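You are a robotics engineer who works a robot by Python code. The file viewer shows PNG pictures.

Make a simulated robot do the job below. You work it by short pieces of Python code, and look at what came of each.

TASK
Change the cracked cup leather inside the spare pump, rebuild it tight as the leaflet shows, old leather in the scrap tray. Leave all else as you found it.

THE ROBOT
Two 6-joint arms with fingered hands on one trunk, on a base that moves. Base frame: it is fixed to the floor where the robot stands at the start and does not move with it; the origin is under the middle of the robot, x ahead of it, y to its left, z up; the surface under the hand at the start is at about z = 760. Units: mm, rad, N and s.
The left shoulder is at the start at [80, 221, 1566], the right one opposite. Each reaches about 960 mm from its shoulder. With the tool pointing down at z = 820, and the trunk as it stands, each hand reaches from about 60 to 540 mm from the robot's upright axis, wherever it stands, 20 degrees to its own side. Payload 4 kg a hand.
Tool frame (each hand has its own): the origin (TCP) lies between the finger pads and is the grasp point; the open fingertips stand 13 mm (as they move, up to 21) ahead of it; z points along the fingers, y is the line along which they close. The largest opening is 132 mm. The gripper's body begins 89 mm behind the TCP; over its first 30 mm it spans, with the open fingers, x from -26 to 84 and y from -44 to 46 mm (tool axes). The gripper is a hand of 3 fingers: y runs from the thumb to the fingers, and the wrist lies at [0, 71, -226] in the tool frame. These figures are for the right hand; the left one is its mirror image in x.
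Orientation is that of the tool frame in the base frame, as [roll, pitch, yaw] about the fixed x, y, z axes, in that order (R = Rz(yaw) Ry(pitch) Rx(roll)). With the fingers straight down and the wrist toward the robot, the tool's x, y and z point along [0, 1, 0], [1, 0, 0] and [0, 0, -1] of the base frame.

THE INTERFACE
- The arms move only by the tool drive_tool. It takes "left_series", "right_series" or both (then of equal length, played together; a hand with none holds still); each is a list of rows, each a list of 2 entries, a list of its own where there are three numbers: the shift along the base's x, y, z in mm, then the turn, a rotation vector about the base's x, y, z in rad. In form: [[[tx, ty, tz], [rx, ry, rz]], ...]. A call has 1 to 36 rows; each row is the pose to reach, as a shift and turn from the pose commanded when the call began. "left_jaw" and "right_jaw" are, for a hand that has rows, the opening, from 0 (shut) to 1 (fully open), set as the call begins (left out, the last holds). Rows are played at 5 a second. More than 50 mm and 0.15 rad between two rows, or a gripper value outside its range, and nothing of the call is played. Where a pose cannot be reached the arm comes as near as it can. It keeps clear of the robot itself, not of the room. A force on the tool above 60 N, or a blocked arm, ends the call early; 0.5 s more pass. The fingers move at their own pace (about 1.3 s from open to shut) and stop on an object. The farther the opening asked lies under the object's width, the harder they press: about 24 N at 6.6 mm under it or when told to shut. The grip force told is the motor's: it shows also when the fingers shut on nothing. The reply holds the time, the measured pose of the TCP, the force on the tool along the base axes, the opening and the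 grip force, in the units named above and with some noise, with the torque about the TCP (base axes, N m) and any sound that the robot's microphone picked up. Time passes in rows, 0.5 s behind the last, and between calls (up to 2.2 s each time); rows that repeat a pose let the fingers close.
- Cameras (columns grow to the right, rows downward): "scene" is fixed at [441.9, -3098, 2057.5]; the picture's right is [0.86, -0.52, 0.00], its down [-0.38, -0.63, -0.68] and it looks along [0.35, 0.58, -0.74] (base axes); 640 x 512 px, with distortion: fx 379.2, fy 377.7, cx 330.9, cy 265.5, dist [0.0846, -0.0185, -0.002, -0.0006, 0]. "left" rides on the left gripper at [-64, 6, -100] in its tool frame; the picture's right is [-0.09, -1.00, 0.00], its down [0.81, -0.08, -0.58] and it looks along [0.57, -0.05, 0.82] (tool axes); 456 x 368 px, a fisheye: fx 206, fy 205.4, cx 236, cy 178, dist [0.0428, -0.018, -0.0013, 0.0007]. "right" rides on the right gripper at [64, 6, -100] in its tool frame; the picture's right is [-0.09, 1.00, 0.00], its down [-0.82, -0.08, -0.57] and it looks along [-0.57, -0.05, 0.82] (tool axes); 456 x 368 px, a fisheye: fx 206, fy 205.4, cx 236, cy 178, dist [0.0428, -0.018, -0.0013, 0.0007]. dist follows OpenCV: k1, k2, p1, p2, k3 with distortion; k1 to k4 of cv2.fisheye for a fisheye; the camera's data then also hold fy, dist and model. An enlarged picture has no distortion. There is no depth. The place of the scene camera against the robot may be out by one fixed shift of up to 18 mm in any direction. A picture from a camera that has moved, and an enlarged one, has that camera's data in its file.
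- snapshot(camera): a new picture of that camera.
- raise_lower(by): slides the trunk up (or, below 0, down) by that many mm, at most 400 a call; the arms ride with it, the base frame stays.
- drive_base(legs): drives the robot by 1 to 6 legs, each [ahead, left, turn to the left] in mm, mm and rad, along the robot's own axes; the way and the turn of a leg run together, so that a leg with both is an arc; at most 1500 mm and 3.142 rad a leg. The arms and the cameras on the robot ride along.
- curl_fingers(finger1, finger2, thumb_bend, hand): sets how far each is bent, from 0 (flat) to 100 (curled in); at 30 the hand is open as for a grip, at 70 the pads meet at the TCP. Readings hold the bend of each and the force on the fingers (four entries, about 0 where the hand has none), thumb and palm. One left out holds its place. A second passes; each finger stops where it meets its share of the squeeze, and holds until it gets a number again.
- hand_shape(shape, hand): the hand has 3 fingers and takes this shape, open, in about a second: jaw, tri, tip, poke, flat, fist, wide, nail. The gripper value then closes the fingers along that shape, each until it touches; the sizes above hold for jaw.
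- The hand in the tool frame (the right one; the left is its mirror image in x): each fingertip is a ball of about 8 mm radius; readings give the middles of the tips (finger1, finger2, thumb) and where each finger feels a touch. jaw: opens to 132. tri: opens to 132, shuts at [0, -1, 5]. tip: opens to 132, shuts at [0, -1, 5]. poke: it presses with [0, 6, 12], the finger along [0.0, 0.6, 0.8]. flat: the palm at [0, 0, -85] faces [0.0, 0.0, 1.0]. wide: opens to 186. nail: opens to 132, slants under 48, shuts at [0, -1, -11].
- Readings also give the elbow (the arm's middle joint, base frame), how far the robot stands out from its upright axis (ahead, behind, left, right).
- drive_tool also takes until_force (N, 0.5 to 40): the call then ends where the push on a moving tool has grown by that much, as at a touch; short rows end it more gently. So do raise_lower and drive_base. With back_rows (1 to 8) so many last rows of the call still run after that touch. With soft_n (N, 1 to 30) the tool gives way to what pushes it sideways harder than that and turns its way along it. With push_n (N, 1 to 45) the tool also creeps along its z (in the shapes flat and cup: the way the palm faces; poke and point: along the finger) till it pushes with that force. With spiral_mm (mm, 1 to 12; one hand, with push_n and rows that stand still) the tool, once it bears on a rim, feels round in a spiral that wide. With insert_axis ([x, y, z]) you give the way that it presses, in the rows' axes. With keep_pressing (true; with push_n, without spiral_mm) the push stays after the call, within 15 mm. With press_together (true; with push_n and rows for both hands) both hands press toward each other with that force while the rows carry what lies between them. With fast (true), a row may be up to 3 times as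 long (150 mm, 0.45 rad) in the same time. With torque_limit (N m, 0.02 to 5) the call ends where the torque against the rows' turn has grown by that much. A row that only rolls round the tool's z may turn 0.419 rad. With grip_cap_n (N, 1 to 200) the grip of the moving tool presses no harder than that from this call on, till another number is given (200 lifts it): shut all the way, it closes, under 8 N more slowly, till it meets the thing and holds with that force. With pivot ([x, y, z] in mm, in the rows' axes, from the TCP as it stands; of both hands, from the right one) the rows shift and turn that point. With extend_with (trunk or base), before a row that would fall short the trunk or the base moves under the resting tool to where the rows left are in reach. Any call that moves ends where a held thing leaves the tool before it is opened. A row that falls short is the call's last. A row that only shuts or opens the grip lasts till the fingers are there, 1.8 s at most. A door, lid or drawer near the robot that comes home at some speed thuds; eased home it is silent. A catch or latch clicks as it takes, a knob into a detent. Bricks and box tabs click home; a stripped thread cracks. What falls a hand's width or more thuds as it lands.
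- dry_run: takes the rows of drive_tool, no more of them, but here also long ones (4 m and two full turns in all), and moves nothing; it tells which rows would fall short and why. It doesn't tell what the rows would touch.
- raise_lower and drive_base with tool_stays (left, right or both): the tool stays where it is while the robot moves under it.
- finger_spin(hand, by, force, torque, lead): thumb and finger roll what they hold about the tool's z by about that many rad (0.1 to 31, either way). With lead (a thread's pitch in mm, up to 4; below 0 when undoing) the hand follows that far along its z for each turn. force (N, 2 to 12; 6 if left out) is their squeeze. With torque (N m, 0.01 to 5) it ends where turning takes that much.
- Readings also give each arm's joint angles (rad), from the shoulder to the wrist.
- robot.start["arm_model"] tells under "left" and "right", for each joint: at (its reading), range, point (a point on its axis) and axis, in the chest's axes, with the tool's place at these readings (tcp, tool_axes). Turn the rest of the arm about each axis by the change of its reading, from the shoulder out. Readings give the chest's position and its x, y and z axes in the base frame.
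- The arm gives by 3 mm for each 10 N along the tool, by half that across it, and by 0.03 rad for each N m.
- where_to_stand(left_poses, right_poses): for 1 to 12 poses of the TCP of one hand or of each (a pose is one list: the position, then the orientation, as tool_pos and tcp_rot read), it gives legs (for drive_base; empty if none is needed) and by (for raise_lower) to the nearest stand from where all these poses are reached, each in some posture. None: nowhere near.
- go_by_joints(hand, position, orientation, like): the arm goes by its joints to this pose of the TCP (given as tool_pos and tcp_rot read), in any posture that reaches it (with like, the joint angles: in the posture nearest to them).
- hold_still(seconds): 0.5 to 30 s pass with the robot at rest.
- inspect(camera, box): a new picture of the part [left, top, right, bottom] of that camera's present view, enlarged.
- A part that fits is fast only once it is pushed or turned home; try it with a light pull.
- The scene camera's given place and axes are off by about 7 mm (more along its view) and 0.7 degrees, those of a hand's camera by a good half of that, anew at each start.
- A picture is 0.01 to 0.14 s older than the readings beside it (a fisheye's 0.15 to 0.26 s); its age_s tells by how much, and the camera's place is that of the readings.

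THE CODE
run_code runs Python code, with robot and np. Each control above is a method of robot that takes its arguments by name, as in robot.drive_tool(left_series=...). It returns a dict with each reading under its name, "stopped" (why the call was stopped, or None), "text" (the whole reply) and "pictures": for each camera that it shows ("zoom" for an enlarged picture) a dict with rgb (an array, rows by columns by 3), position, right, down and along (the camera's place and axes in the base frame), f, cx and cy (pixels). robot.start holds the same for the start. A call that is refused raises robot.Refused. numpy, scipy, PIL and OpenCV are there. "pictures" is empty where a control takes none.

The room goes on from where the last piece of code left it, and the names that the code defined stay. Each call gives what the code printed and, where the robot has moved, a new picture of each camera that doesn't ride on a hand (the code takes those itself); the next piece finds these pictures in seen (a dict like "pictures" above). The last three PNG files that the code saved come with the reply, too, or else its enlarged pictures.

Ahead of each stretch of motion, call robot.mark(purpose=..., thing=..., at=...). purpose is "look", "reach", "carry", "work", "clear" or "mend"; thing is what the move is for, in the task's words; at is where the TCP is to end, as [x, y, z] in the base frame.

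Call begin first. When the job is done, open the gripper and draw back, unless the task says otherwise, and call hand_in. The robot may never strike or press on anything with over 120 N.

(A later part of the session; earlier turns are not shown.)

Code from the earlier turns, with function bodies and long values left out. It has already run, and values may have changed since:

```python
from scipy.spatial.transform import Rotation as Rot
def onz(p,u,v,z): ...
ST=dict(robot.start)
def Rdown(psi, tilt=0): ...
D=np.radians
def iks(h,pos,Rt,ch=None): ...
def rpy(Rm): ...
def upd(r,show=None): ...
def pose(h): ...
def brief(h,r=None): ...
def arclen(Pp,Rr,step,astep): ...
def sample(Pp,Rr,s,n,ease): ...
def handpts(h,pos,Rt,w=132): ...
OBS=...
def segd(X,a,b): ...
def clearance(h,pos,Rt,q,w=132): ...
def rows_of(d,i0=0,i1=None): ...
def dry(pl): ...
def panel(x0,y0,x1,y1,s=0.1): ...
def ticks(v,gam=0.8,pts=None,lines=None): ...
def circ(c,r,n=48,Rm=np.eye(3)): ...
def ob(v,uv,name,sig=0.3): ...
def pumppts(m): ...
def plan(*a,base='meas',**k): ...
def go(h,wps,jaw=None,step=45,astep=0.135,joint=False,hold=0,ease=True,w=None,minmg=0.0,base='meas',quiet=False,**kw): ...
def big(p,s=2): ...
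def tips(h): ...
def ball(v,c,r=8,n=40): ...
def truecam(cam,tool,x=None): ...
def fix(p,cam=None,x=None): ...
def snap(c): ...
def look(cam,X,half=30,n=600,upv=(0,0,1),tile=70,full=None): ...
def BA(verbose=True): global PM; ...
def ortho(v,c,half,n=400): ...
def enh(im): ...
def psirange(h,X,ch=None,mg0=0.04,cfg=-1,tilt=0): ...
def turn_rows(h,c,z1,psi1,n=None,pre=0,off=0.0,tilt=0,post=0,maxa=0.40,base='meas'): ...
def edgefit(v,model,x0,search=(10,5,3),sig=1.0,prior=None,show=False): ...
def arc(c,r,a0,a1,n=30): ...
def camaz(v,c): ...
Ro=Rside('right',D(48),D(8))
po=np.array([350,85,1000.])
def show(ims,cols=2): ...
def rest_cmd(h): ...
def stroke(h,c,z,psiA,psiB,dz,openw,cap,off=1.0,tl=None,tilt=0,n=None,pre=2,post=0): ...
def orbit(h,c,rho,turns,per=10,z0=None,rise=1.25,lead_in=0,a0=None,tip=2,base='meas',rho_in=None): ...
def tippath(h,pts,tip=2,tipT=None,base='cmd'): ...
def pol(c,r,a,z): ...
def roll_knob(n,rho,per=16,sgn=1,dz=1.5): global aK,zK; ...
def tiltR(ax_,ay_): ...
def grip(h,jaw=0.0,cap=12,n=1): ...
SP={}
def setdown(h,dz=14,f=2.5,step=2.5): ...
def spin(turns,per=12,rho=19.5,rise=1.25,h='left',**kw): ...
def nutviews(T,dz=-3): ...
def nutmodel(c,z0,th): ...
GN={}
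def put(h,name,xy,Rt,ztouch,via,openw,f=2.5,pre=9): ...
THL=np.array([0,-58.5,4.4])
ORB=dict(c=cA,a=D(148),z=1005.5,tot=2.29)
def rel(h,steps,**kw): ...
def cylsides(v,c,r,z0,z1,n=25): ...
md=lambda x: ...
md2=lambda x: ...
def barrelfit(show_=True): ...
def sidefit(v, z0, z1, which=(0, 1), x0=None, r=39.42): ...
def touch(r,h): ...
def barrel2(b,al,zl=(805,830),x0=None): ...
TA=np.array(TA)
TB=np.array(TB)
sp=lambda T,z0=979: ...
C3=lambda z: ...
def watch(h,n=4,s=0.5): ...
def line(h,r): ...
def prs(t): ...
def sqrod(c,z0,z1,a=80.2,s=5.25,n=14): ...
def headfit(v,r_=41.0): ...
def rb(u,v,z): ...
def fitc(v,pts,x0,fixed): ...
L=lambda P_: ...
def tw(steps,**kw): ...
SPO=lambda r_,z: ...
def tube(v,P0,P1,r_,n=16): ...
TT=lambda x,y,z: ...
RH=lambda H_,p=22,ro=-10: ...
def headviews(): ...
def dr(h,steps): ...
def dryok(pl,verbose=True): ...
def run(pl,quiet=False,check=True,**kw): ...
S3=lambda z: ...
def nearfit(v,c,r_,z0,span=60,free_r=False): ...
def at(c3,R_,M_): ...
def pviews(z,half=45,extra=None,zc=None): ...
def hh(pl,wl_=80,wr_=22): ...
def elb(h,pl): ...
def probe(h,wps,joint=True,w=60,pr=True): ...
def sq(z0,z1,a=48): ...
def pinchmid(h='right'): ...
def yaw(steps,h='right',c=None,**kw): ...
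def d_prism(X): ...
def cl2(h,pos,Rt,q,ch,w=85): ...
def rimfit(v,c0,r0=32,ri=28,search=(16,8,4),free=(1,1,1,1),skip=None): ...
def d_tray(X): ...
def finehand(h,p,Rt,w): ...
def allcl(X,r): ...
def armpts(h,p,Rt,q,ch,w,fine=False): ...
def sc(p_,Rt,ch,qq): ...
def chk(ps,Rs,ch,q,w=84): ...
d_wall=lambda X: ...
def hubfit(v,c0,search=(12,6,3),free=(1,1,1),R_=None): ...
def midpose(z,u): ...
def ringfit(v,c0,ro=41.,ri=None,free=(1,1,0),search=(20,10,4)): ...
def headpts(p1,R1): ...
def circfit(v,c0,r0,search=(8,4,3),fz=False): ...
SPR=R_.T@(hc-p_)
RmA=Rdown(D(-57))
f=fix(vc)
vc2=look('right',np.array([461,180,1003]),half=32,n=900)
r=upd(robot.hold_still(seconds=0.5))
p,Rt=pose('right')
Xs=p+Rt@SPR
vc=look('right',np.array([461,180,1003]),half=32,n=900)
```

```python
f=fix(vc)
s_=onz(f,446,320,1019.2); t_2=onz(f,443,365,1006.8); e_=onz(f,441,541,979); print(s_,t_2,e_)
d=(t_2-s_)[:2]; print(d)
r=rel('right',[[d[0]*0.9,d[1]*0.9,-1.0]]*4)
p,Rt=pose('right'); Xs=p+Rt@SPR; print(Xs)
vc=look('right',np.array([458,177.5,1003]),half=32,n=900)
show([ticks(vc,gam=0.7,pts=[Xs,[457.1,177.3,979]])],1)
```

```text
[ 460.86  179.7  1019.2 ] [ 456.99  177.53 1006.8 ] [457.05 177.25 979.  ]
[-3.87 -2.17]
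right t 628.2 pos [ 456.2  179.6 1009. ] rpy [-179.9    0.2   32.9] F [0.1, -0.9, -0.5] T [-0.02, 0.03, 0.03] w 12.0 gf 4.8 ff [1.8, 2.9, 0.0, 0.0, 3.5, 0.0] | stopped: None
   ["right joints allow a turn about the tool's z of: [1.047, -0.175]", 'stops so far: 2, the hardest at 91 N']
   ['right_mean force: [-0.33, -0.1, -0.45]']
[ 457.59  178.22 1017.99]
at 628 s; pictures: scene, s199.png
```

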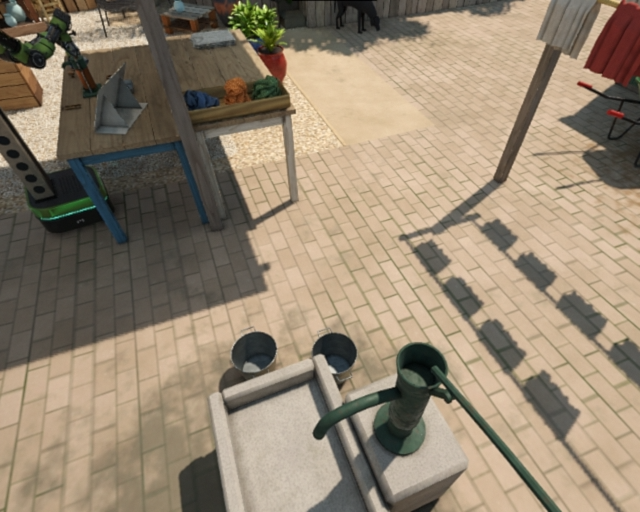

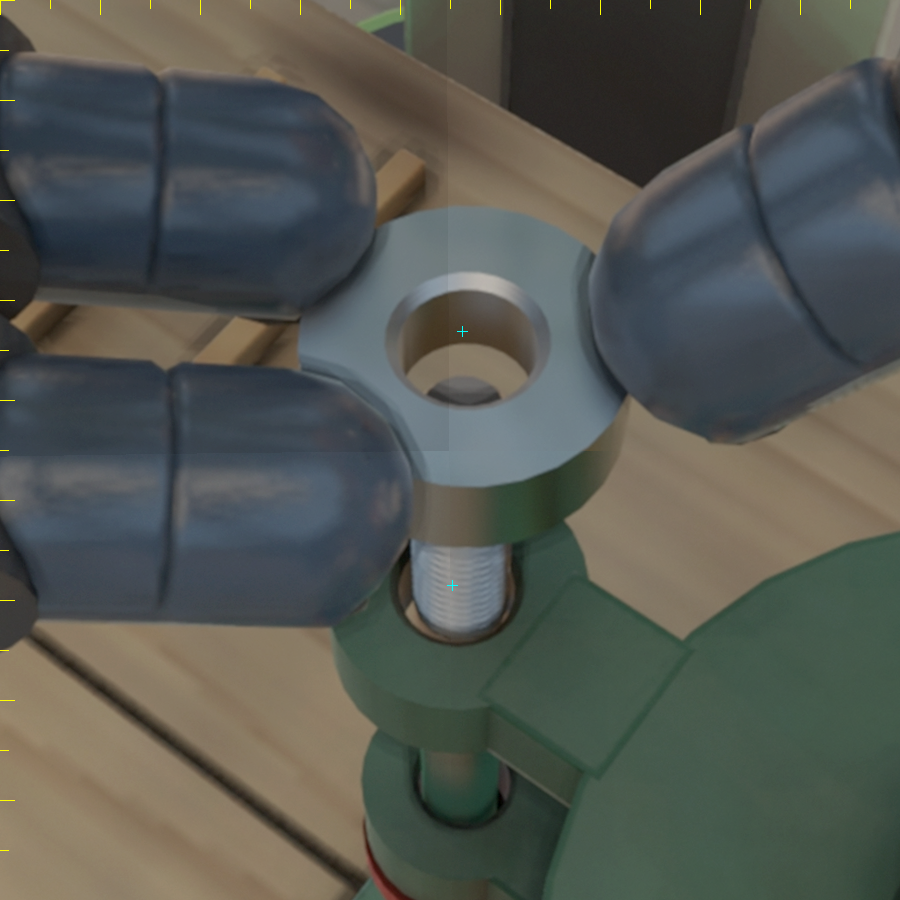

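```python
f=fix(vc)
s_=onz(f,468,340,1018); t_2=onz(f,464,412,1006.8); e_=onz(f,456,587,979); print(s_,t_2,e_)
d=np.clip((t_2-s_)[:2],-0.8,0.8)
n=11
r=rel('right',[[d[0],d[1],-3.1*(i+1)] for i in range(n)],until_force=2.0)
p,Rt=pose('right'); Xs=p+Rt@SPR; print(Xs)
vc=look('right',np.array([457.2,177.5,985]),half=32,n=900)
show([ticks(vc,gam=0.7,pts=[Xs,[457.1,177.3,979]])],1)
```

```text
[ 458.01  178.84 1018.  ] [ 456.82  178.02 1006.8 ] [457.1  177.58 979.  ]
right t 631.1 pos [457.2 179.4 978.4] rpy [-179.9    0.2   32.9] F [0.9, 0.5, 0.3] T [0.01, -0.01, 0.0] w 12.1 gf 4.6 ff [2.5, 3.5, 0.1, 0.0, 4.4, 0.1] | stopped: stopped in row 11 (right hand): the force on the tool changed by as much as was asked; the commanded pose now lies on the row's line, as far along as the tool got
   ["right joints allow a turn about the tool's z of: [1.047, -0.349]", 'stops so far: 2, the hardest at 91 N', "stopped in row 11 (right hand): the force on the tool changed by as much as was asked; the commanded pose now lies on the row's line, as far along as the tool got"]
[458.59 178.02 987.39]
at 631 s; pictures: scene, s200.png
```

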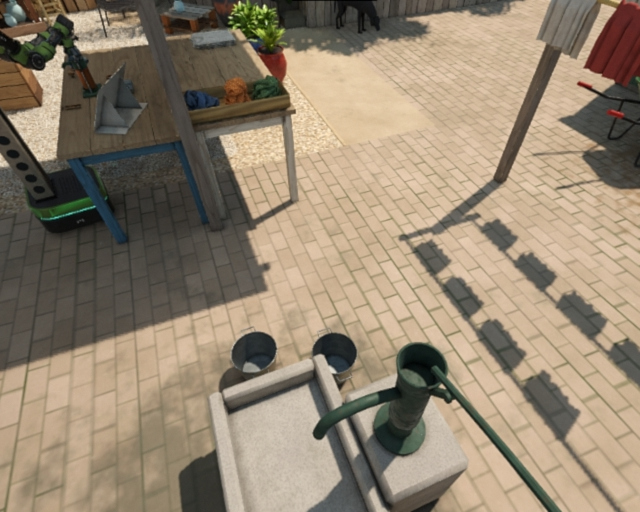

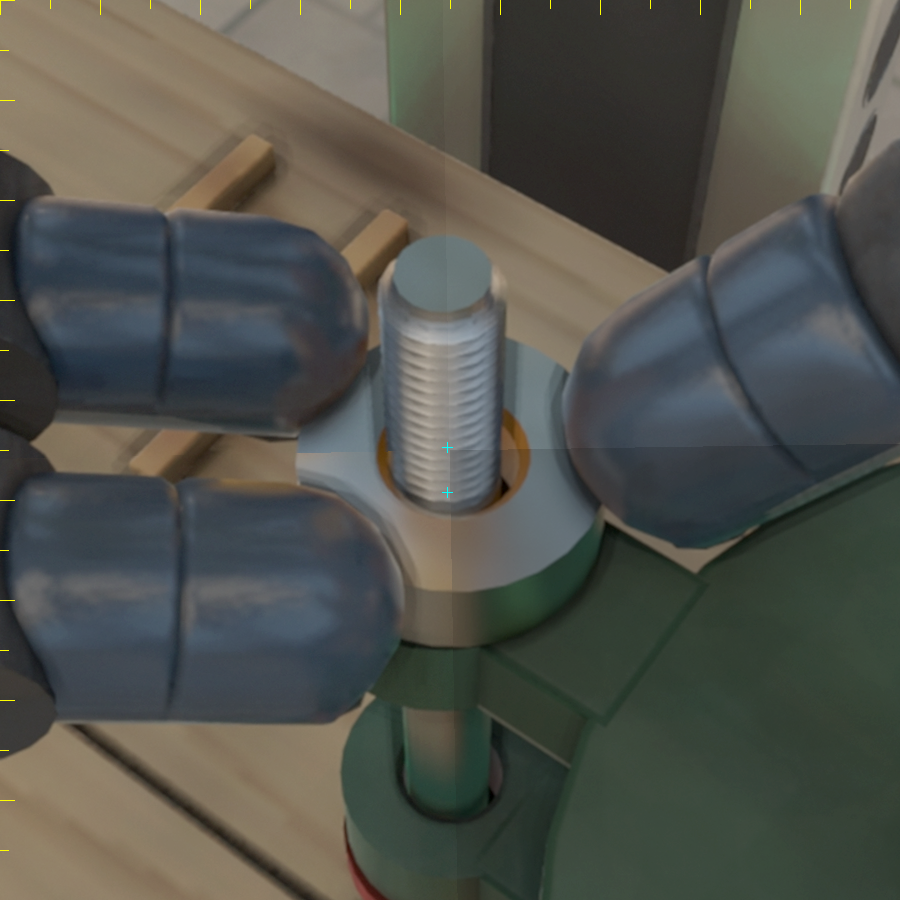

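```python
print(po,Ro, RmA)
p,Rt=pose('right')
wps=[(p+[0,0,36],Rt,20),([425,150,1018],Rt,30),(po,Ro)]
pl,ok=probe('right',wps,joint=True,w=30)
print(np.array(pl['right']['P']).round(0))
for k in SP: print(k,SP[k][0].round(1))
print(GN)
```

```text
[ 350.   85. 1000.] [[ 0.09  0.74  0.66]
 [ 0.1  -0.67  0.74]
 [ 0.99  0.   -0.14]] [[ 0.84  0.54  0.  ]
 [ 0.54 -0.84  0.  ]
 [ 0.    0.   -1.  ]]
  ok 18 {'pump': 15, 'rod': 16, 'rodA': 2, 'rodB': 69, 'knob': 377, 'head': 280, 'piston': 190, 'spout': 43, 'table': 135, 'leaflet': 275} 0.08
[[ 459.  181. 1002.]
 [ 439.  162. 1024.]
 [ 410.  139. 1004.]
 [ 381.  120.  979.]
 [ 350.  104.  954.]
 [ 321.   95.  933.]
 [ 303.   94.  923.]
 [ 293.   98.  919.]
 [ 287.  103.  920.]
 [ 287.  109.  925.]
 [ 289.  113.  932.]
 [ 295.  116.  941.]
 [ 303.  116.  952.]
 [ 313.  113.  964.]
 [ 324.  107.  975.]
 [ 336.   99.  987.]
 [ 345.   90.  996.]
 [ 350.   85. 1000.]]
knob [393.  541.7 791.2]
left wing nut [466.4 457.3 774.8]
right wing nut [455.9 397.1 775.1]
left spacer [385.6 439.7 774.4]
right spacer [364.6 122.3 773.5]
cap [540.6 555.8 784.2]
head [ 393.3 -109.4  778.9]
piston [451.2  51.2 950.2]
follower [543.9   4.5 787.7]
{'B': (array([ 480.1,  288.9, 1006. ]), array([[-0.62, -0.79,  0.  ],
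       [-0.79,  0.62, -0.  ],
       [ 0.  , -0.  , -1.  ]])), 'A': (array([ 458.6,  175.9, 1006.2]), array([[-0.62, -0.79,  0.  ],
       [-0.79,  0.62,  0.  ],
       [-0.  ,  0.  , -1.  ]])), 'cap': (array([468.4, 232.1, 995.2]), array([[-0.5 , -0.87, -0.  ],
       [-0.87,  0.5 ,  0.  ],
       [ 0.  ,  0.  , -1.  ]])), 'spA': (array([455.6, 180.5, 989.8]), array([[ 0.74,  0.67, -0.  ],
       [ 0.67, -0.74,  0.  ],
       [-0.  , -0.  , -1.  ]])), 'piston': (array([ 466.1,  230. , 1008.4]), array([[ 0.  ,  0.99,  0.17],
       [-0.  , -0.17,  0.99],
       [ 1.  , -0.  ,  0.  ]])), 'head': (array([466.8, 233. , 938.3]), array([[-0.08,  0.97,  0.22],
       [ 0.4 , -0.17,  0.9 ],
       [ 0.91,  0.16, -0.37]])), 'follower': (array([454.5,  55. , 804.8]), array([[ 0.57,  0.16,  0.81],
       [ 0.23, -0.97,  0.03],
       [ 0.79,  0.17, -0.59]]))}
at 631 s; pictures: scene
```

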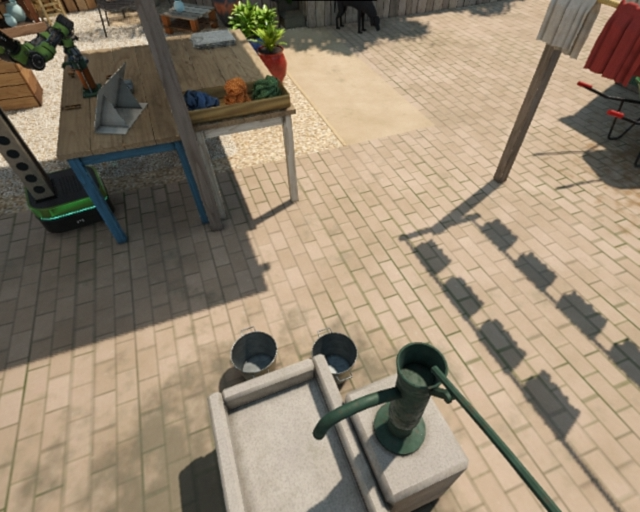

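```python
p,Rt=pose('right')
wps=[(p+[0,0,30],Rt,15),([425,150,1008],Rt,30),(po,Ro)]
pl,ok=probe('right',wps,joint=False,w=30)
print(np.array(pl['right']['P']).round(0))
print(ORB, THL)
print(ST['chest'] if 'chest' in ST else [k for k in ST])
```

```text
ok 13 {'pump': 18, 'rod': 20, 'rodA': 4, 'rodB': 73, 'knob': 380, 'head': 305, 'piston': 230, 'spout': 45, 'table': 209, 'leaflet': 275} 0.11
[[ 456.  178. 1003.]
 [ 424.  150. 1008.]
 [ 416.  142. 1007.]
 [ 408.  136. 1006.]
 [ 401.  129. 1005.]
 [ 394.  123. 1005.]
 [ 387.  117. 1004.]
 [ 380.  111. 1003.]
 [ 374.  105. 1003.]
 [ 366.   99. 1002.]
 [ 359.   93. 1001.]
 [ 353.   88. 1000.]
 [ 350.   85. 1000.]]
{'c': array([ 458.07,  177.3 , 1007.  ]), 'a': np.float64(15.14945790731078), 'z': 1008.0, 'tot': 4.29} [  0.  -58.5   4.4]
['stopped', 'text', 't', 'left_tool_pos', 'left_tcp_rot', 'left_contact_force', 'left_torque', 'left_grip_width', 'left_gripper_force', 'left_shape', 'left_bend', 'left_finger forces', 'left_fingertips', 'left_joint angles', 'left_elbow', 'right_tool_pos', 'right_tcp_rot', 'right_contact_force', 'right_torque', 'right_grip_width', 'right_gripper_force', 'right_shape', 'right_bend', 'right_finger forces', 'right_fingertips', 'right_joint angles', 'right_elbow', 'trunk travel left (down, up)', 'robot x, y, heading', 'stands out', 'chest position', 'chest axes', 'pictures', 'arm_model', "left joints allow a turn about the tool's z of", "right joints allow a turn about the tool's z of", 'left_mean force', 'right_mean force', 'fingers rolled', 'strokes', 'left_touch', 'stopped in row 7 (left hand)', 'stopped in row 6 (left hand)', 'stops so far', 'stopped in row 2 (left hand)', 'stopped in row 5 (left hand)', 'right_touch', 'stopped in row 1 (right hand)', 'stopped in row 7 (right hand)', 'stopped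 in row 10 (right hand)', 'stopped in row 5 (right hand)', 'stopped in row 4 (right hand)', 'stopped in row 9 (right hand)', 'stopped in row 12 (right hand)', 'right hand out of reach, approached as far as the arm can', 'heard', 'stopped in row 16 (right hand)', 'stopped in row 13 (left hand)', 'stopped in row 3 (left hand)', 'stopped in row 8 (left hand)', 'stopped in row 12 (left hand)', 'stopped in row 11 (right hand)']
at 631 s; pictures: scene
```

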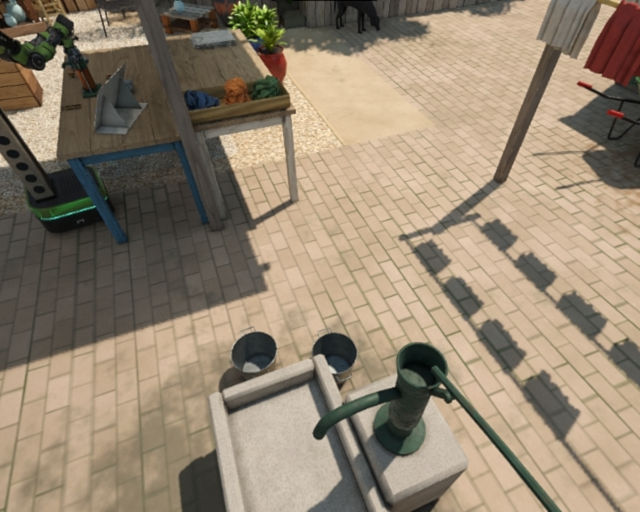

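```python
robot.mark(purpose='clear',thing='spacer',at=list(po))
p,Rt=pose('right')
wps=[(p+[0,0,34],Rt,12),([425,150,1012],Rt,30),(po,Ro)]
pl=plan(right=wps,w=30,hold=1)
P_=pl['right']['P']; R_=pl['right']['R']
pl['right']['P']=[p+[0,0,0.5],p+[0,0,2],p+[0,0,14]]+[p+[0,0,33]]+[np.array([444,167,1014.])]+list(P_[1:]); pl['right']['R']=[Rt]*5+list(R_[1:])
print(np.array(pl['right']['P']).round(0)[:8])
r=run(pl,right_jaw=30/132,grip_cap_n=200)
print(ST['chest position'],ST['trunk travel left (down, up)'])
for X in ([457,177,1006],[477,291,1006],[467,234,1070],[467,234,1092]):
    print(X,psirange('left',np.array(X,float)))
```

```text
right rows 15 min margin 0.11@1 max dq 0.25 q [-0.49 -0.48  0.    2.04  1.45 -1.05  0.14] {'pump': 16, 'rod': 18, 'rodA': 3, 'spout': 44}
[[ 457.  179.  979.]
 [ 457.  179.  980.]
 [ 457.  179.  992.]
 [ 457.  179. 1011.]
 [ 444.  167. 1014.]
 [ 430.  154. 1012.]
 [ 417.  143. 1011.]
 [ 411.  138. 1010.]]
right t 636.0 pos [ 348.5   83.6 1001.3] rpy [177.2 -82.   50.7] F [-0.3, -0.3, -0.7] T [-0.05, -0.02, 0.03] w 29.5 gf 0.0 ff [0.0, 0.0, 0.1, 0.0, 0.1, 0.0] | stopped: None
   ["right joints allow a turn about the tool's z of: [1.222, -4.538]", 'stops so far: 2, the hardest at 91 N']
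[-0.4, -1.3, 1420.9] [-674.0, 166.0]
[457, 177, 1006] [[-174, -117], [105, 162]]
[477, 291, 1006] [[-156, -99], [120, 177]]
[467, 234, 1070] [[-162, -126], [132, 168]]
[467, 234, 1092] [[-162, -135], [141, 165]]
at 636 s; pictures: scene
```

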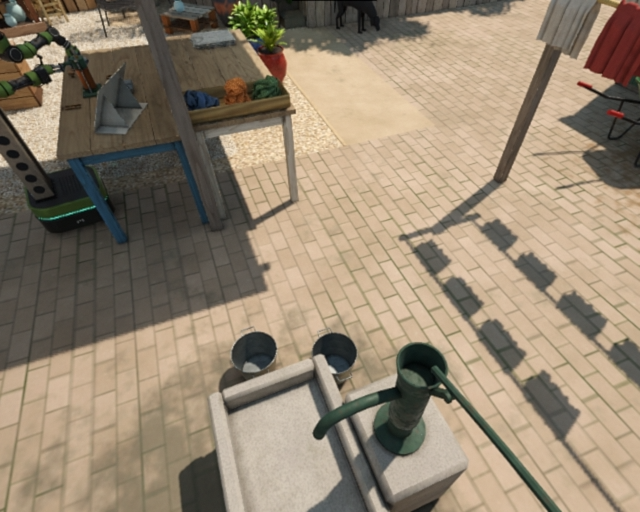

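```python
robot.mark(purpose='reach',thing='left wing nut',at=list(SP['left wing nut'][0]))
r=upd(robot.hand_shape(shape='jaw',hand='left')); brief('left',r)
a=look('right',C3(1000),half=85,n=800)
b=look('left',np.array([462,430,770.]),half=70,n=800,upv=-pose('left')[1][:,0])
show([ticks(a,pts=[TA,TB]),ticks(b,pts=[[466.4,457.3,772],[455.9,397.1,772]])])
```

```text
left t 636.9 pos [464.6 457.5 832.3] rpy [ 179.9   -0.1 -104.9] F [0.2, -0.4, 0.4] T [0.01, 0.02, -0.01] w 130.1 gf 0.0 ff [0.0, 0.0, 0.0, 0.1, 0.0, 0.0] | stopped: None
   ['stops so far: 2, the hardest at 91 N']
at 637 s; pictures: scene, s201.png
```

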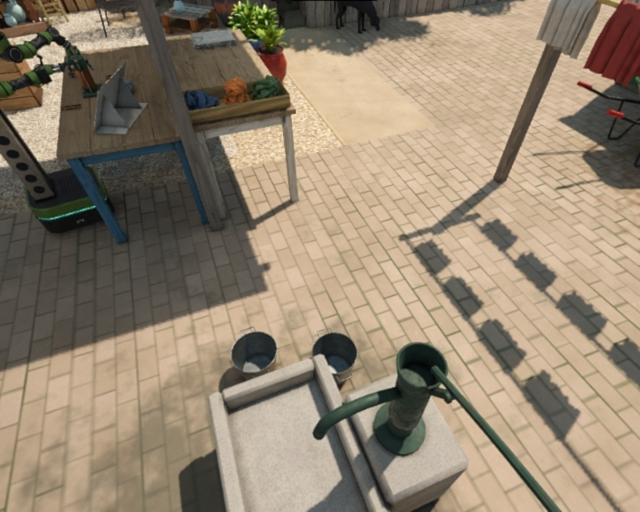

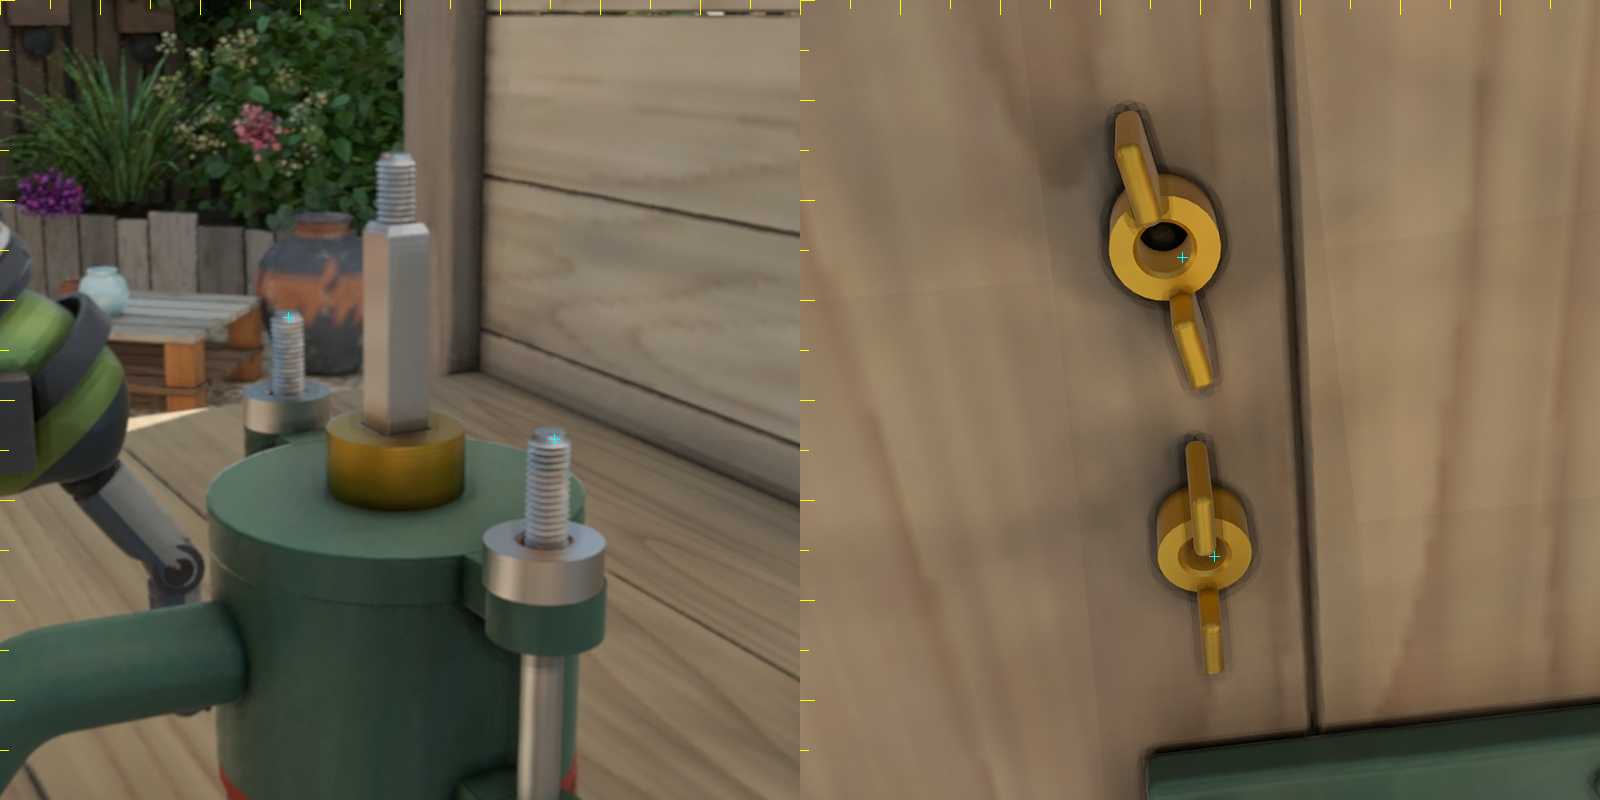

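```python
f=fix(b)
for nm,c,w1,w2 in (('L',(365,247),(328,148),(403,385)),('R',(404,554),(402,503),(414,672))):
    C=onz(f,*c,772); A1=onz(f,*w1,781.5); A2=onz(f,*w2,781.5); d=A1-A2
    print(nm,C,A1,A2,(A1+A2)/2,np.degrees(np.arctan2(d[1],d[0])),np.linalg.norm(d))
print('hub dia',np.linalg.norm(onz(f,309,247,772)-onz(f,421,247,772)))
for T in (TA,TB):
    for ps in (125,135,145,155):
        Rr=Rdown(D(ps)); m=[]
        for az in range(0,360,45):
            X=pol(T,20,D(az),1006)-Rr@THL
            s=[(mg,q) for q,mg in iks('left',X,Rr) if q[5]<0]
            m.append(max([x[0] for x in s]) if s else -9)
        print(T,ps,np.round(m,2))
print(ST['left_joint angles'])
```

```text
L [464.25 459.85 772.  ] [464.09 479.47 781.5 ] [464.32 439.11 781.5 ] [464.2  459.29 781.5 ] 90.32417664309546 40.36222141857575
R [454.24 398.26 772.  ] [458.13 416.63 781.5 ] [450.04 377.54 781.5 ] [454.08 397.08 781.5 ] 78.31043905337957 39.91947265238829
hub dia 17.793673188308105
[ 456.94  176.67 1006.81] 125 [0.14 0.12 0.1  0.1  0.12 0.15 0.16 0.16]
[ 456.94  176.67 1006.81] 135 [0.23 0.21 0.2  0.19 0.17 0.17 0.21 0.25]
[ 456.94  176.67 1006.81] 145 [0.23 0.22 0.18 0.14 0.12 0.13 0.17 0.21]
[ 456.94  176.67 1006.81] 155 [0.19 0.18 0.14 0.11 0.09 0.1  0.14 0.18]
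[ 476.79  291.12 1006.81] 125 [ 0.03  0.   -0.02 -0.03 -0.02  0.    0.02  0.03]
[ 476.79  291.12 1006.81] 135 [0.11 0.09 0.07 0.06 0.07 0.09 0.11 0.12]
[ 476.79  291.12 1006.81] 145 [0.2  0.18 0.16 0.15 0.16 0.18 0.2  0.21]
[ 476.79  291.12 1006.81] 155 [0.28 0.26 0.24 0.24 0.22 0.21 0.24 0.29]
[0.682, 0.072, 0.0, 1.639, 0.567, -1.3, 2.162]
at 637 s; pictures: none, as the robot has not moved
```

```python
print(psirange('left',np.array([466,459,775.])),psirange('left',np.array([456,397,775.])),psirange('left',np.array([479,290,1030.])),psirange('left',np.array([459,176,1030.])))
print(OBS)
```

```text
[[-180, -156], [-141, -12], [75, 177]] [[-180, -162], [-147, -27], [78, 177]] [[-156, -105], [126, 177]] [[-174, -123], [111, 162]]
{'pump': (array([466.86, 233.89, 760.  ]), array([466.86, 233.89, 945.  ]), 42), 'rod': (array([466.86, 233.89, 760.  ]), array([ 466.86,  233.89, 1051.  ]), 7), 'rodA': ([np.float64(456.93860912175046), np.float64(176.67196818660273), 760], [np.float64(456.93860912175046), np.float64(176.67196818660273), 1000], 11), 'rodB': ([np.float64(476.78890845058527), np.float64(291.1176419984684), 760], [np.float64(476.78890845058527), np.float64(291.1176419984684), 1000], 11), 'knob': ([393, 541, 760], [393, 541, 780], 22), 'head': (array([ 397.5, -108. ,  700. ]), array([ 397.5, -108. ,  701. ]), 1), 'piston': (array([455. ,  53.2, 760. ]), array([455. ,  53.2, 761. ]), 1), 'spout': (array([427.45, 240.7 , 949.  ]), array([368.32, 250.92, 940.  ]), 14)}
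at 637 s; pictures: none, as the robot has not moved
```

```python
OBS['pump']=(OBS['pump'][0],np.array([466.86,233.89,940.]),42)
Rn=Rdown(D(177)); pn=np.array([464.25,459.7,775.6])-2.1*Rn[:,1]
robot.mark(purpose='reach',thing='left wing nut',at=list(pn))
r=go('left',[(pn+[0,0,22],Rn,10),(pn,Rn)],jaw=38/132,step=16,hold=2)
b=look('left',np.array([464.25,459.7,772.]),half=40,n=700,upv=-pose('left')[1][:,0])
show([ticks(b,pts=[[464.25,459.7,772]],lines=[ball(b,t) for t in tips('left')])],1)
```

```text
left rows 7 min margin 0.69@2 max dq 0.09 q [ 0.66  0.07  0.    1.47  0.51 -1.03  2.28] {'knob': 43, 'table': 2}
left t 638.9 pos [467.  459.1 777.2] rpy [179.9   0.  -93.3] F [0.3, 0.6, 1.0] T [0.02, 0.0, 0.02] w 36.9 gf 0.1 ff [0.0, 0.0, 0.0, 0.0, 0.1, 0.1] | stopped: None
   ["left joints allow a turn about the tool's z of: [1.745, -0.524]", 'stops so far: 2, the hardest at 91 N']
at 639 s; pictures: scene, s202.png
```

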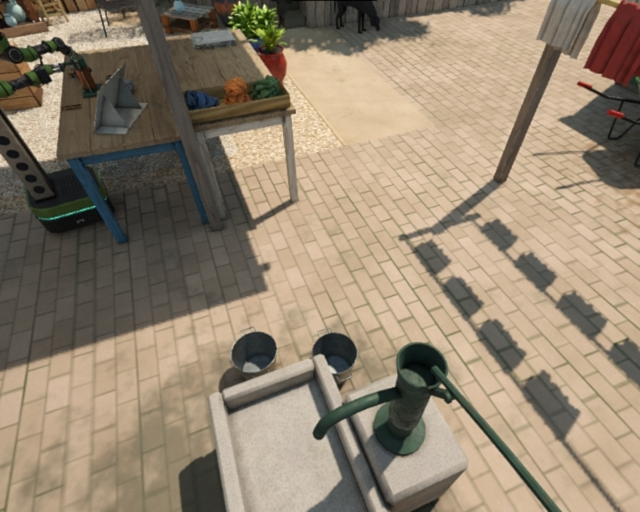

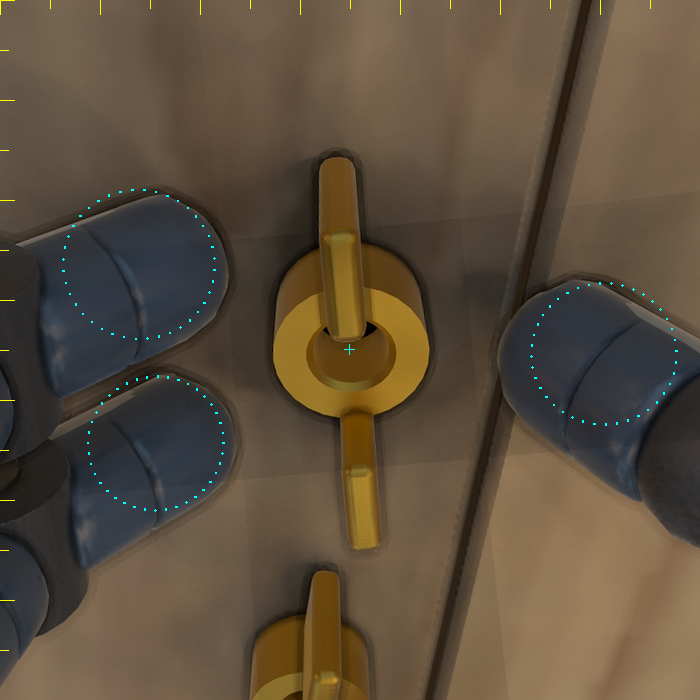

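```python
print(ST['left_fingertips'],tips('left'))
```

```text
[[-11.9, 25.3, 4.9], [12.3, 26.0, 5.0], [-0.5, -25.9, 3.3]] [[442.43 472.45 772.34]
 [440.32 448.33 772.24]
 [492.88 458.09 773.86]]
at 639 s; pictures: none, as the robot has not moved
```

```python
r=rel('left',[[-0.3,0.3,-1.8]],until_force=4)
r=grip('left',0.0,cap=10)
b=look('left',np.array([464.25,459.7,772.]),half=40,n=700,upv=-pose('left')[1][:,0])
show([ticks(b,pts=[[464.25,459.7,772]],lines=[ball(b,t) for t in tips('left')])],1)
```

```text
left t 639.6 pos [466.7 459.  775.9] rpy [179.9   0.  -93.3] F [-0.5, 0.2, -0.5] T [0.02, 0.01, 0.01] w 37.5 gf 0.0 ff [0.0, 0.0, 0.1, 0.0, 0.0, 0.0] | stopped: None
   ["left joints allow a turn about the tool's z of: [1.92, -0.524]", 'stops so far: 2, the hardest at 91 N']
left t 641.2 pos [466.4 459.2 775.8] rpy [179.8   0.  -92.8] F [0.3, 0.0, 0.1] T [0.0, -0.02, 0.03] w 9.3 gf 10.0 ff [4.5, 4.6, 0.0, 0.0, 9.0, 0.0] | stopped: None
   ["left joints allow a turn about the tool's z of: [1.92, -0.524]", 'stops so far: 2, the hardest at 91 N']
   tips [[-12.3, 12.6, 5.0], [11.9, 13.5, 4.5], [0.7, -11.4, 4.0]]
at 641 s; pictures: scene, s203.png
```

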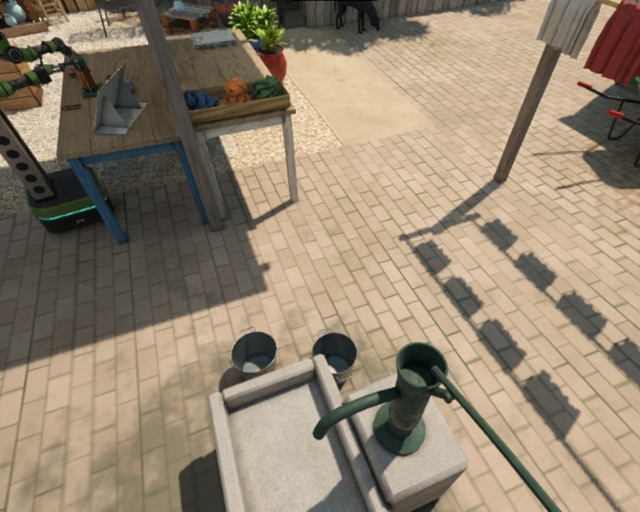

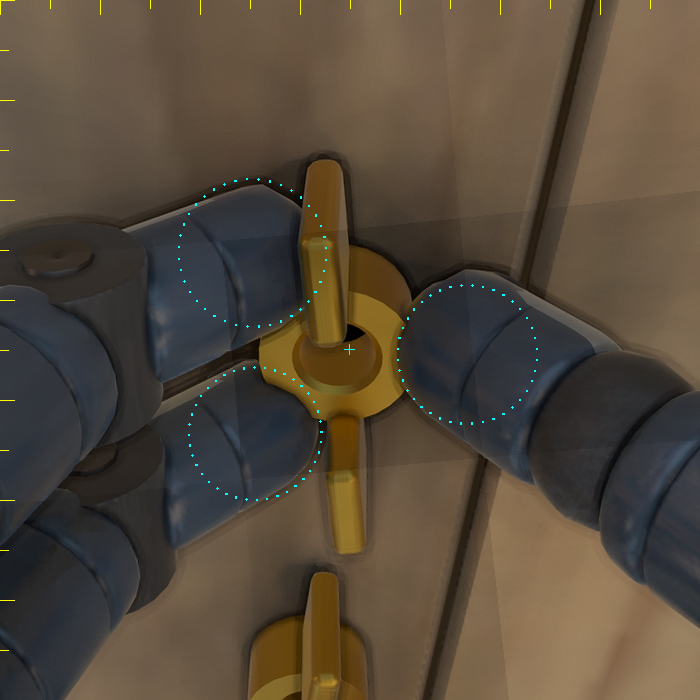

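```python
p,Rt=pose('left'); Xn=onz(fix(b),337,356,772); NUT=Rt.T@(Xn-p); print(Xn,NUT)   # hub top centre in tool frame
RB=Rdown(D(171))
def nutpose(T,zb,Rr): return np.array([T[0],T[1],zb+12])-Rr@NUT
ph=nutpose(TB,1012.5,RB); print(ph)
robot.mark(purpose='carry',thing='left wing nut',at=list(nutpose(TB,991.5,RB)))
wps=[(p+[0,0,45],Rt,30),([ph[0],ph[1]+55,1036],RB,45),(ph,RB)]
pl,ok=probe('left',wps,joint=False,w=10)
print(np.array(pl['left']['P']).round(0))
```

```text
[462.79 458.92 772.  ] [0.45 3.58 3.81]
[ 480.39  291.   1028.31]
  ok 9 {'pump': 45, 'rod': 31, 'rodA': 87, 'rodB': 8, 'knob': 59, 'head': 496, 'piston': 338, 'spout': 70, 'table': 26, 'leaflet': 401} 0.16
[[ 466.  459.  800.]
 [ 468.  448.  841.]
 [ 470.  428.  880.]
 [ 473.  408.  918.]
 [ 475.  388.  956.]
 [ 478.  368.  995.]
 [ 480.  342. 1029.]
 [ 480.  308. 1031.]
 [ 480.  291. 1028.]]
at 641 s; pictures: scene
```

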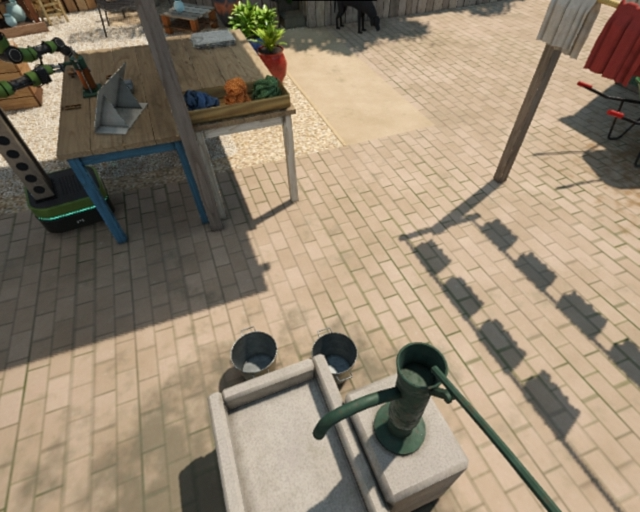

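```python
r=go('left',wps,hold=3)
def nv(T,zc=1010,half=30):
    p,Rt=pose('left'); Xt=p+Rt@NUT; X=np.array([T[0],T[1],zc])
    a=look('right',X,half=half,n=750); b=look('left',X,half=half,n=750,upv=(0,0,1))
    show([ticks(a,pts=[T,Xt,Xt-[0,0,12]]),ticks(b,pts=[T,Xt,[T[0],T[1],987]])]); print('nut top',Xt); return a,b
a,b=nv(TB)
```

```text
left rows 12 min margin 0.16@8 max dq 0.14 q [ 0.25  0.08  0.    2.23  0.26 -1.65  2.85] {'pump': 45, 'rod': 31, 'rodB': 8, 'knob': 59, 'table': 26}
left t 644.0 pos [ 479.9  291.2 1027.6] rpy [180.    0.2 -99.2] F [0.6, 0.2, -0.4] T [0.0, -0.02, 0.01] w 9.3 gf 9.4 ff [4.6, 4.6, 0.0, 0.0, 8.6, 0.0] | stopped: None
   ["left joints allow a turn about the tool's z of: [0.873, -0.175]", 'stops so far: 2, the hardest at 91 N']
nut top [ 476.3   291.34 1023.79]
at 644 s; pictures: scene, s204.png
```

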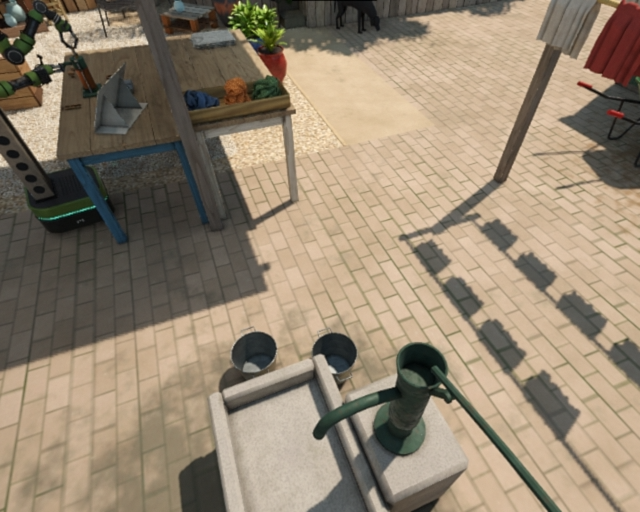

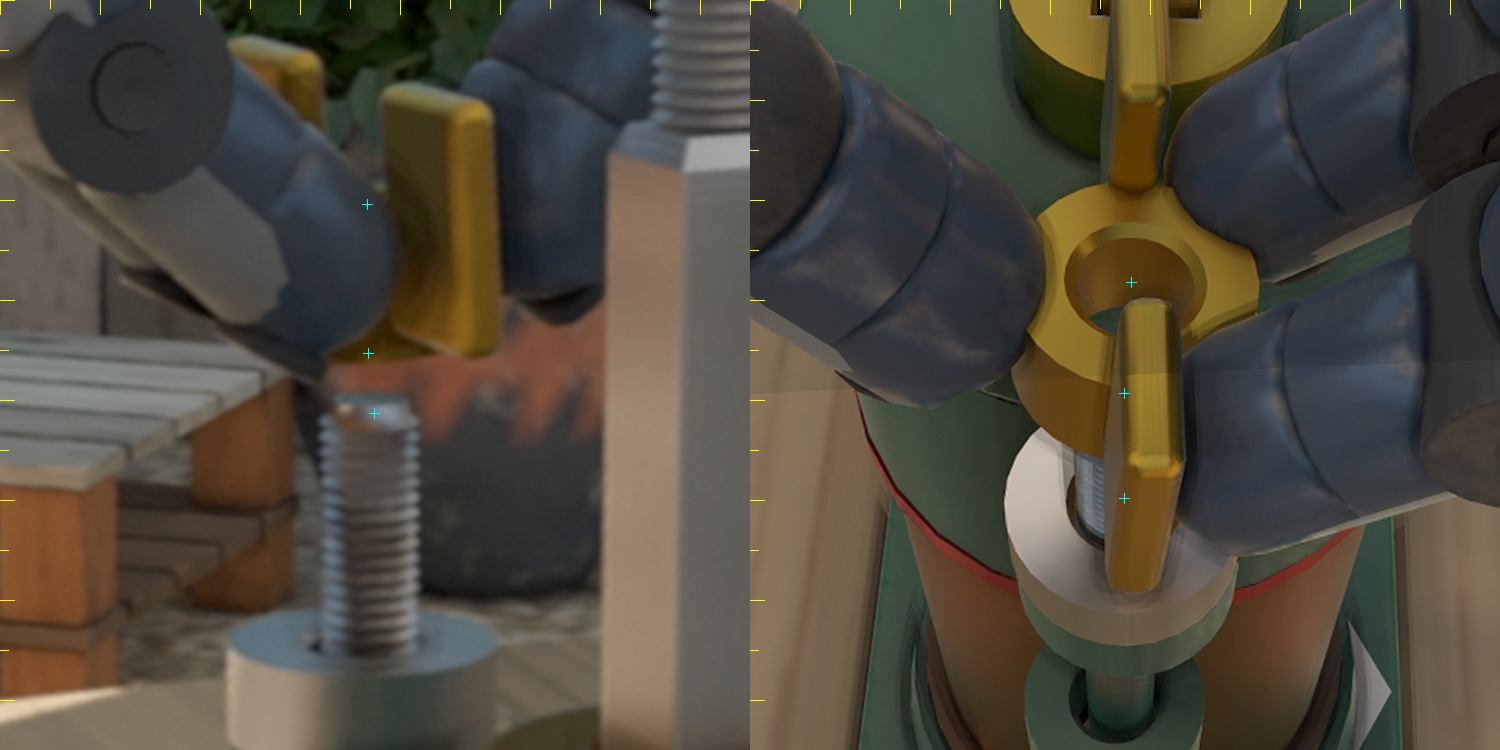

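```python
f=fix(b); n_=onz(f,385,286,1023.8); s_=onz(f,371.5,505,987); print(n_,s_)
d=np.clip((s_-n_)[:2],-1.2,1.2); print(d)
r=rel('left',[[d[0],d[1],-0.8]]+[[d[0],d[1],-0.8-3.0*(i+1)] for i in range(8)],until_force=2.5)
a,b=nv(TB,1000)
```

```text
[ 476.11  291.71 1023.8 ] [477.12 291.72 987.  ]
[1.   0.02]
left t 646.5 pos [ 481.2  290.6 1006.5] rpy [179.9   0.2 -99.2] F [-0.7, 0.5, 0.4] T [0.02, 0.0, -0.02] w 9.4 gf 9.9 ff [5.4, 5.3, 0.0, 0.0, 9.3, 0.1] | stopped: stopped in row 9 (left hand): the force on the tool changed by as much as was asked; the commanded pose now lies on the row's line, as far along as the tool got
   ["left joints allow a turn about the tool's z of: [0.873, -0.175]", 'stops so far: 2, the hardest at 91 N', "stopped in row 9 (left hand): the force on the tool changed by as much as was asked; the commanded pose now lies on the row's line, as far along as the tool got"]
nut top [ 477.59  290.74 1002.7 ]
at 647 s; pictures: scene, s205.png
```

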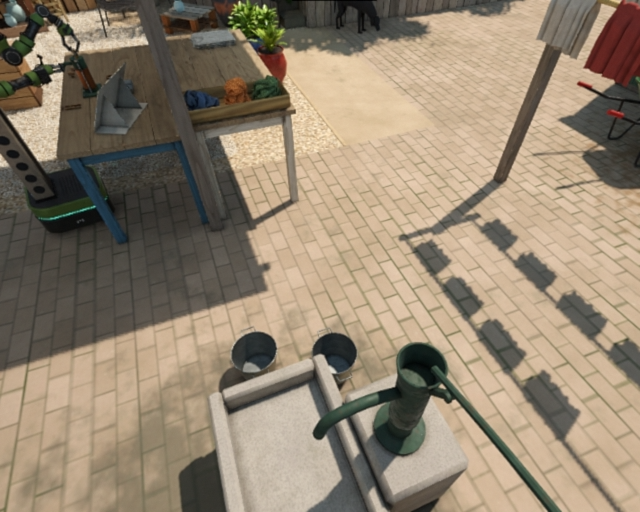

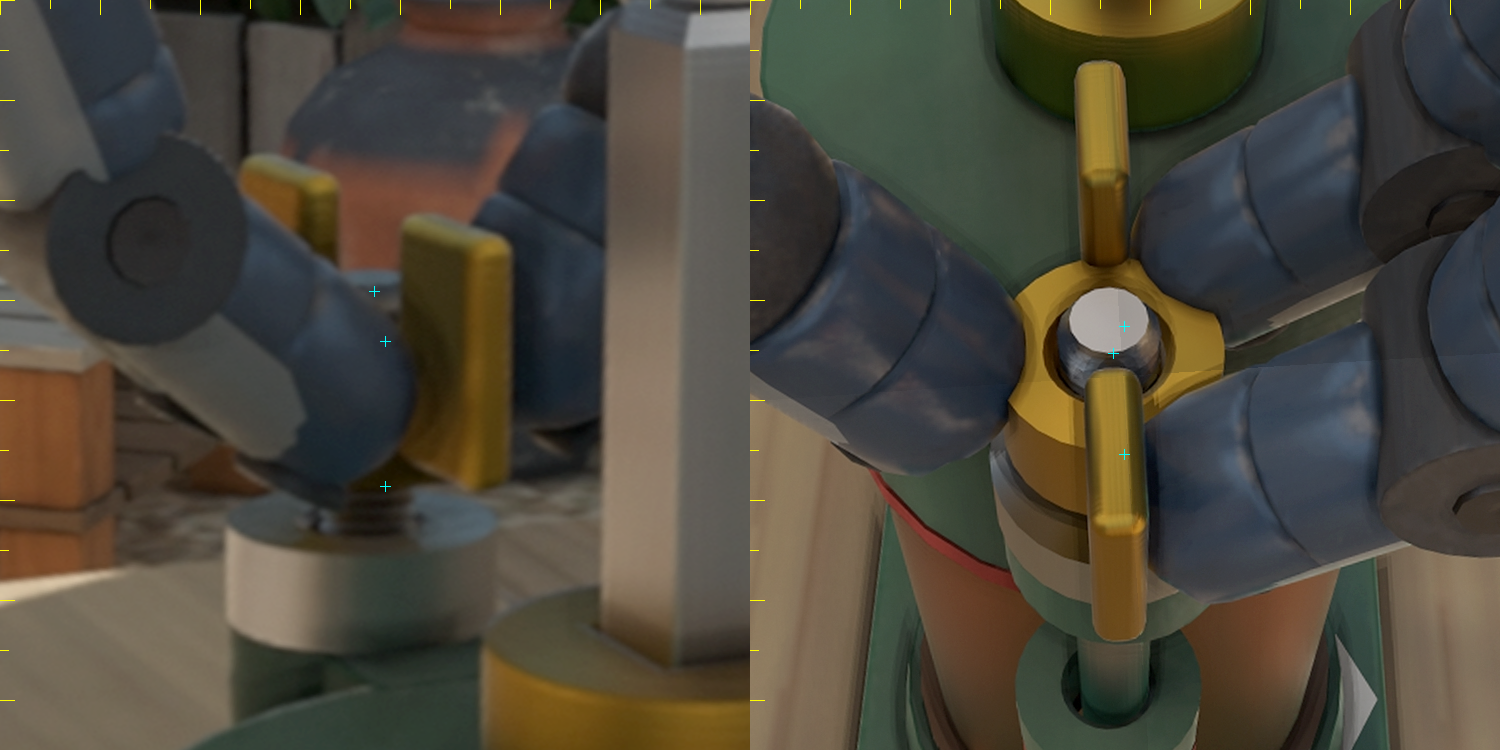

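```python
p,Rt=pose('left'); cB=p+Rt@NUT; print(cB)
robot.mark(purpose='work',thing='left wing nut',at=list(p))
def pivrows(h,c,dpsi,n,dz=0.0,post=0):
    p0,R0_=pose(h); P_=[];R_=[]
    for i in range(n):
        u=(i+1)/n; Q=Rot.from_rotvec([0,0,dpsi*u]).as_matrix()
        P_.append(np.array(c)+Q@(p0-np.array(c))+[0,0,dz*u]); R_.append(Q@R0_)
    return {h:dict(P=P_+[P_[-1]]*post,R=R_+[R_[-1]]*post,p0=p0,R0=R0_)}
pl=pivrows('left',cB,D(-44),6,post=1)
r=run(pl,push_n=3,torque_limit=0.35); print(r['text'][-600:])
a,b=nv(TB,1000)
```

```text
[ 477.59  290.74 1002.7 ]
left t 648.3 pos [ 479.2  287.9 1006.9] rpy [ 179.7    0.3 -143.5] F [-2.8, -1.7, 1.4] T [0.01, 0.06, 0.04] w 10.6 gf 9.8 ff [5.8, 6.2, 0.0, 0.0, 8.9, 0.0] | stopped: None
   ["left joints allow a turn about the tool's z of: [0.175, -0.873]", 'stops so far: 2, the hardest at 91 N']
 66.0, 48.0]
right_finger forces: [0.1, 0.1, 0.0, 0.1, 0.0, 0.0]
right_fingertips: [[11.9, 23.0, -10.7], [-11.9, 23.3, -11.0], [0.0, -24.7, -10.5]]
right_joint angles: [-0.494, -0.497, 0.0, 2.061, 1.449, -1.052, 0.141]
right_elbow: [-51.6, -292.8, 1071.4]
left joints allow a turn about the tool's z of: [0.175, -0.873]
trunk travel left (down, up): [-674.0, 166.0]
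robot x, y, heading: [-2.6, -3.4, -0.008]
stands out: [554.0, 290.0, 405.0, 360.0]
chest position: [-1.3, -1.6, 1422.0]
chest axes: [[1.0, -0.0028, -0.0006], [0.0028, 1.0, 0.0], [0.0006, 0.0, 1.0]]
stops so far: 2, the hardest at 91 N
nut top [ 476.72  290.54 1003.1 ]
at 648 s; pictures: scene, s206.png
```

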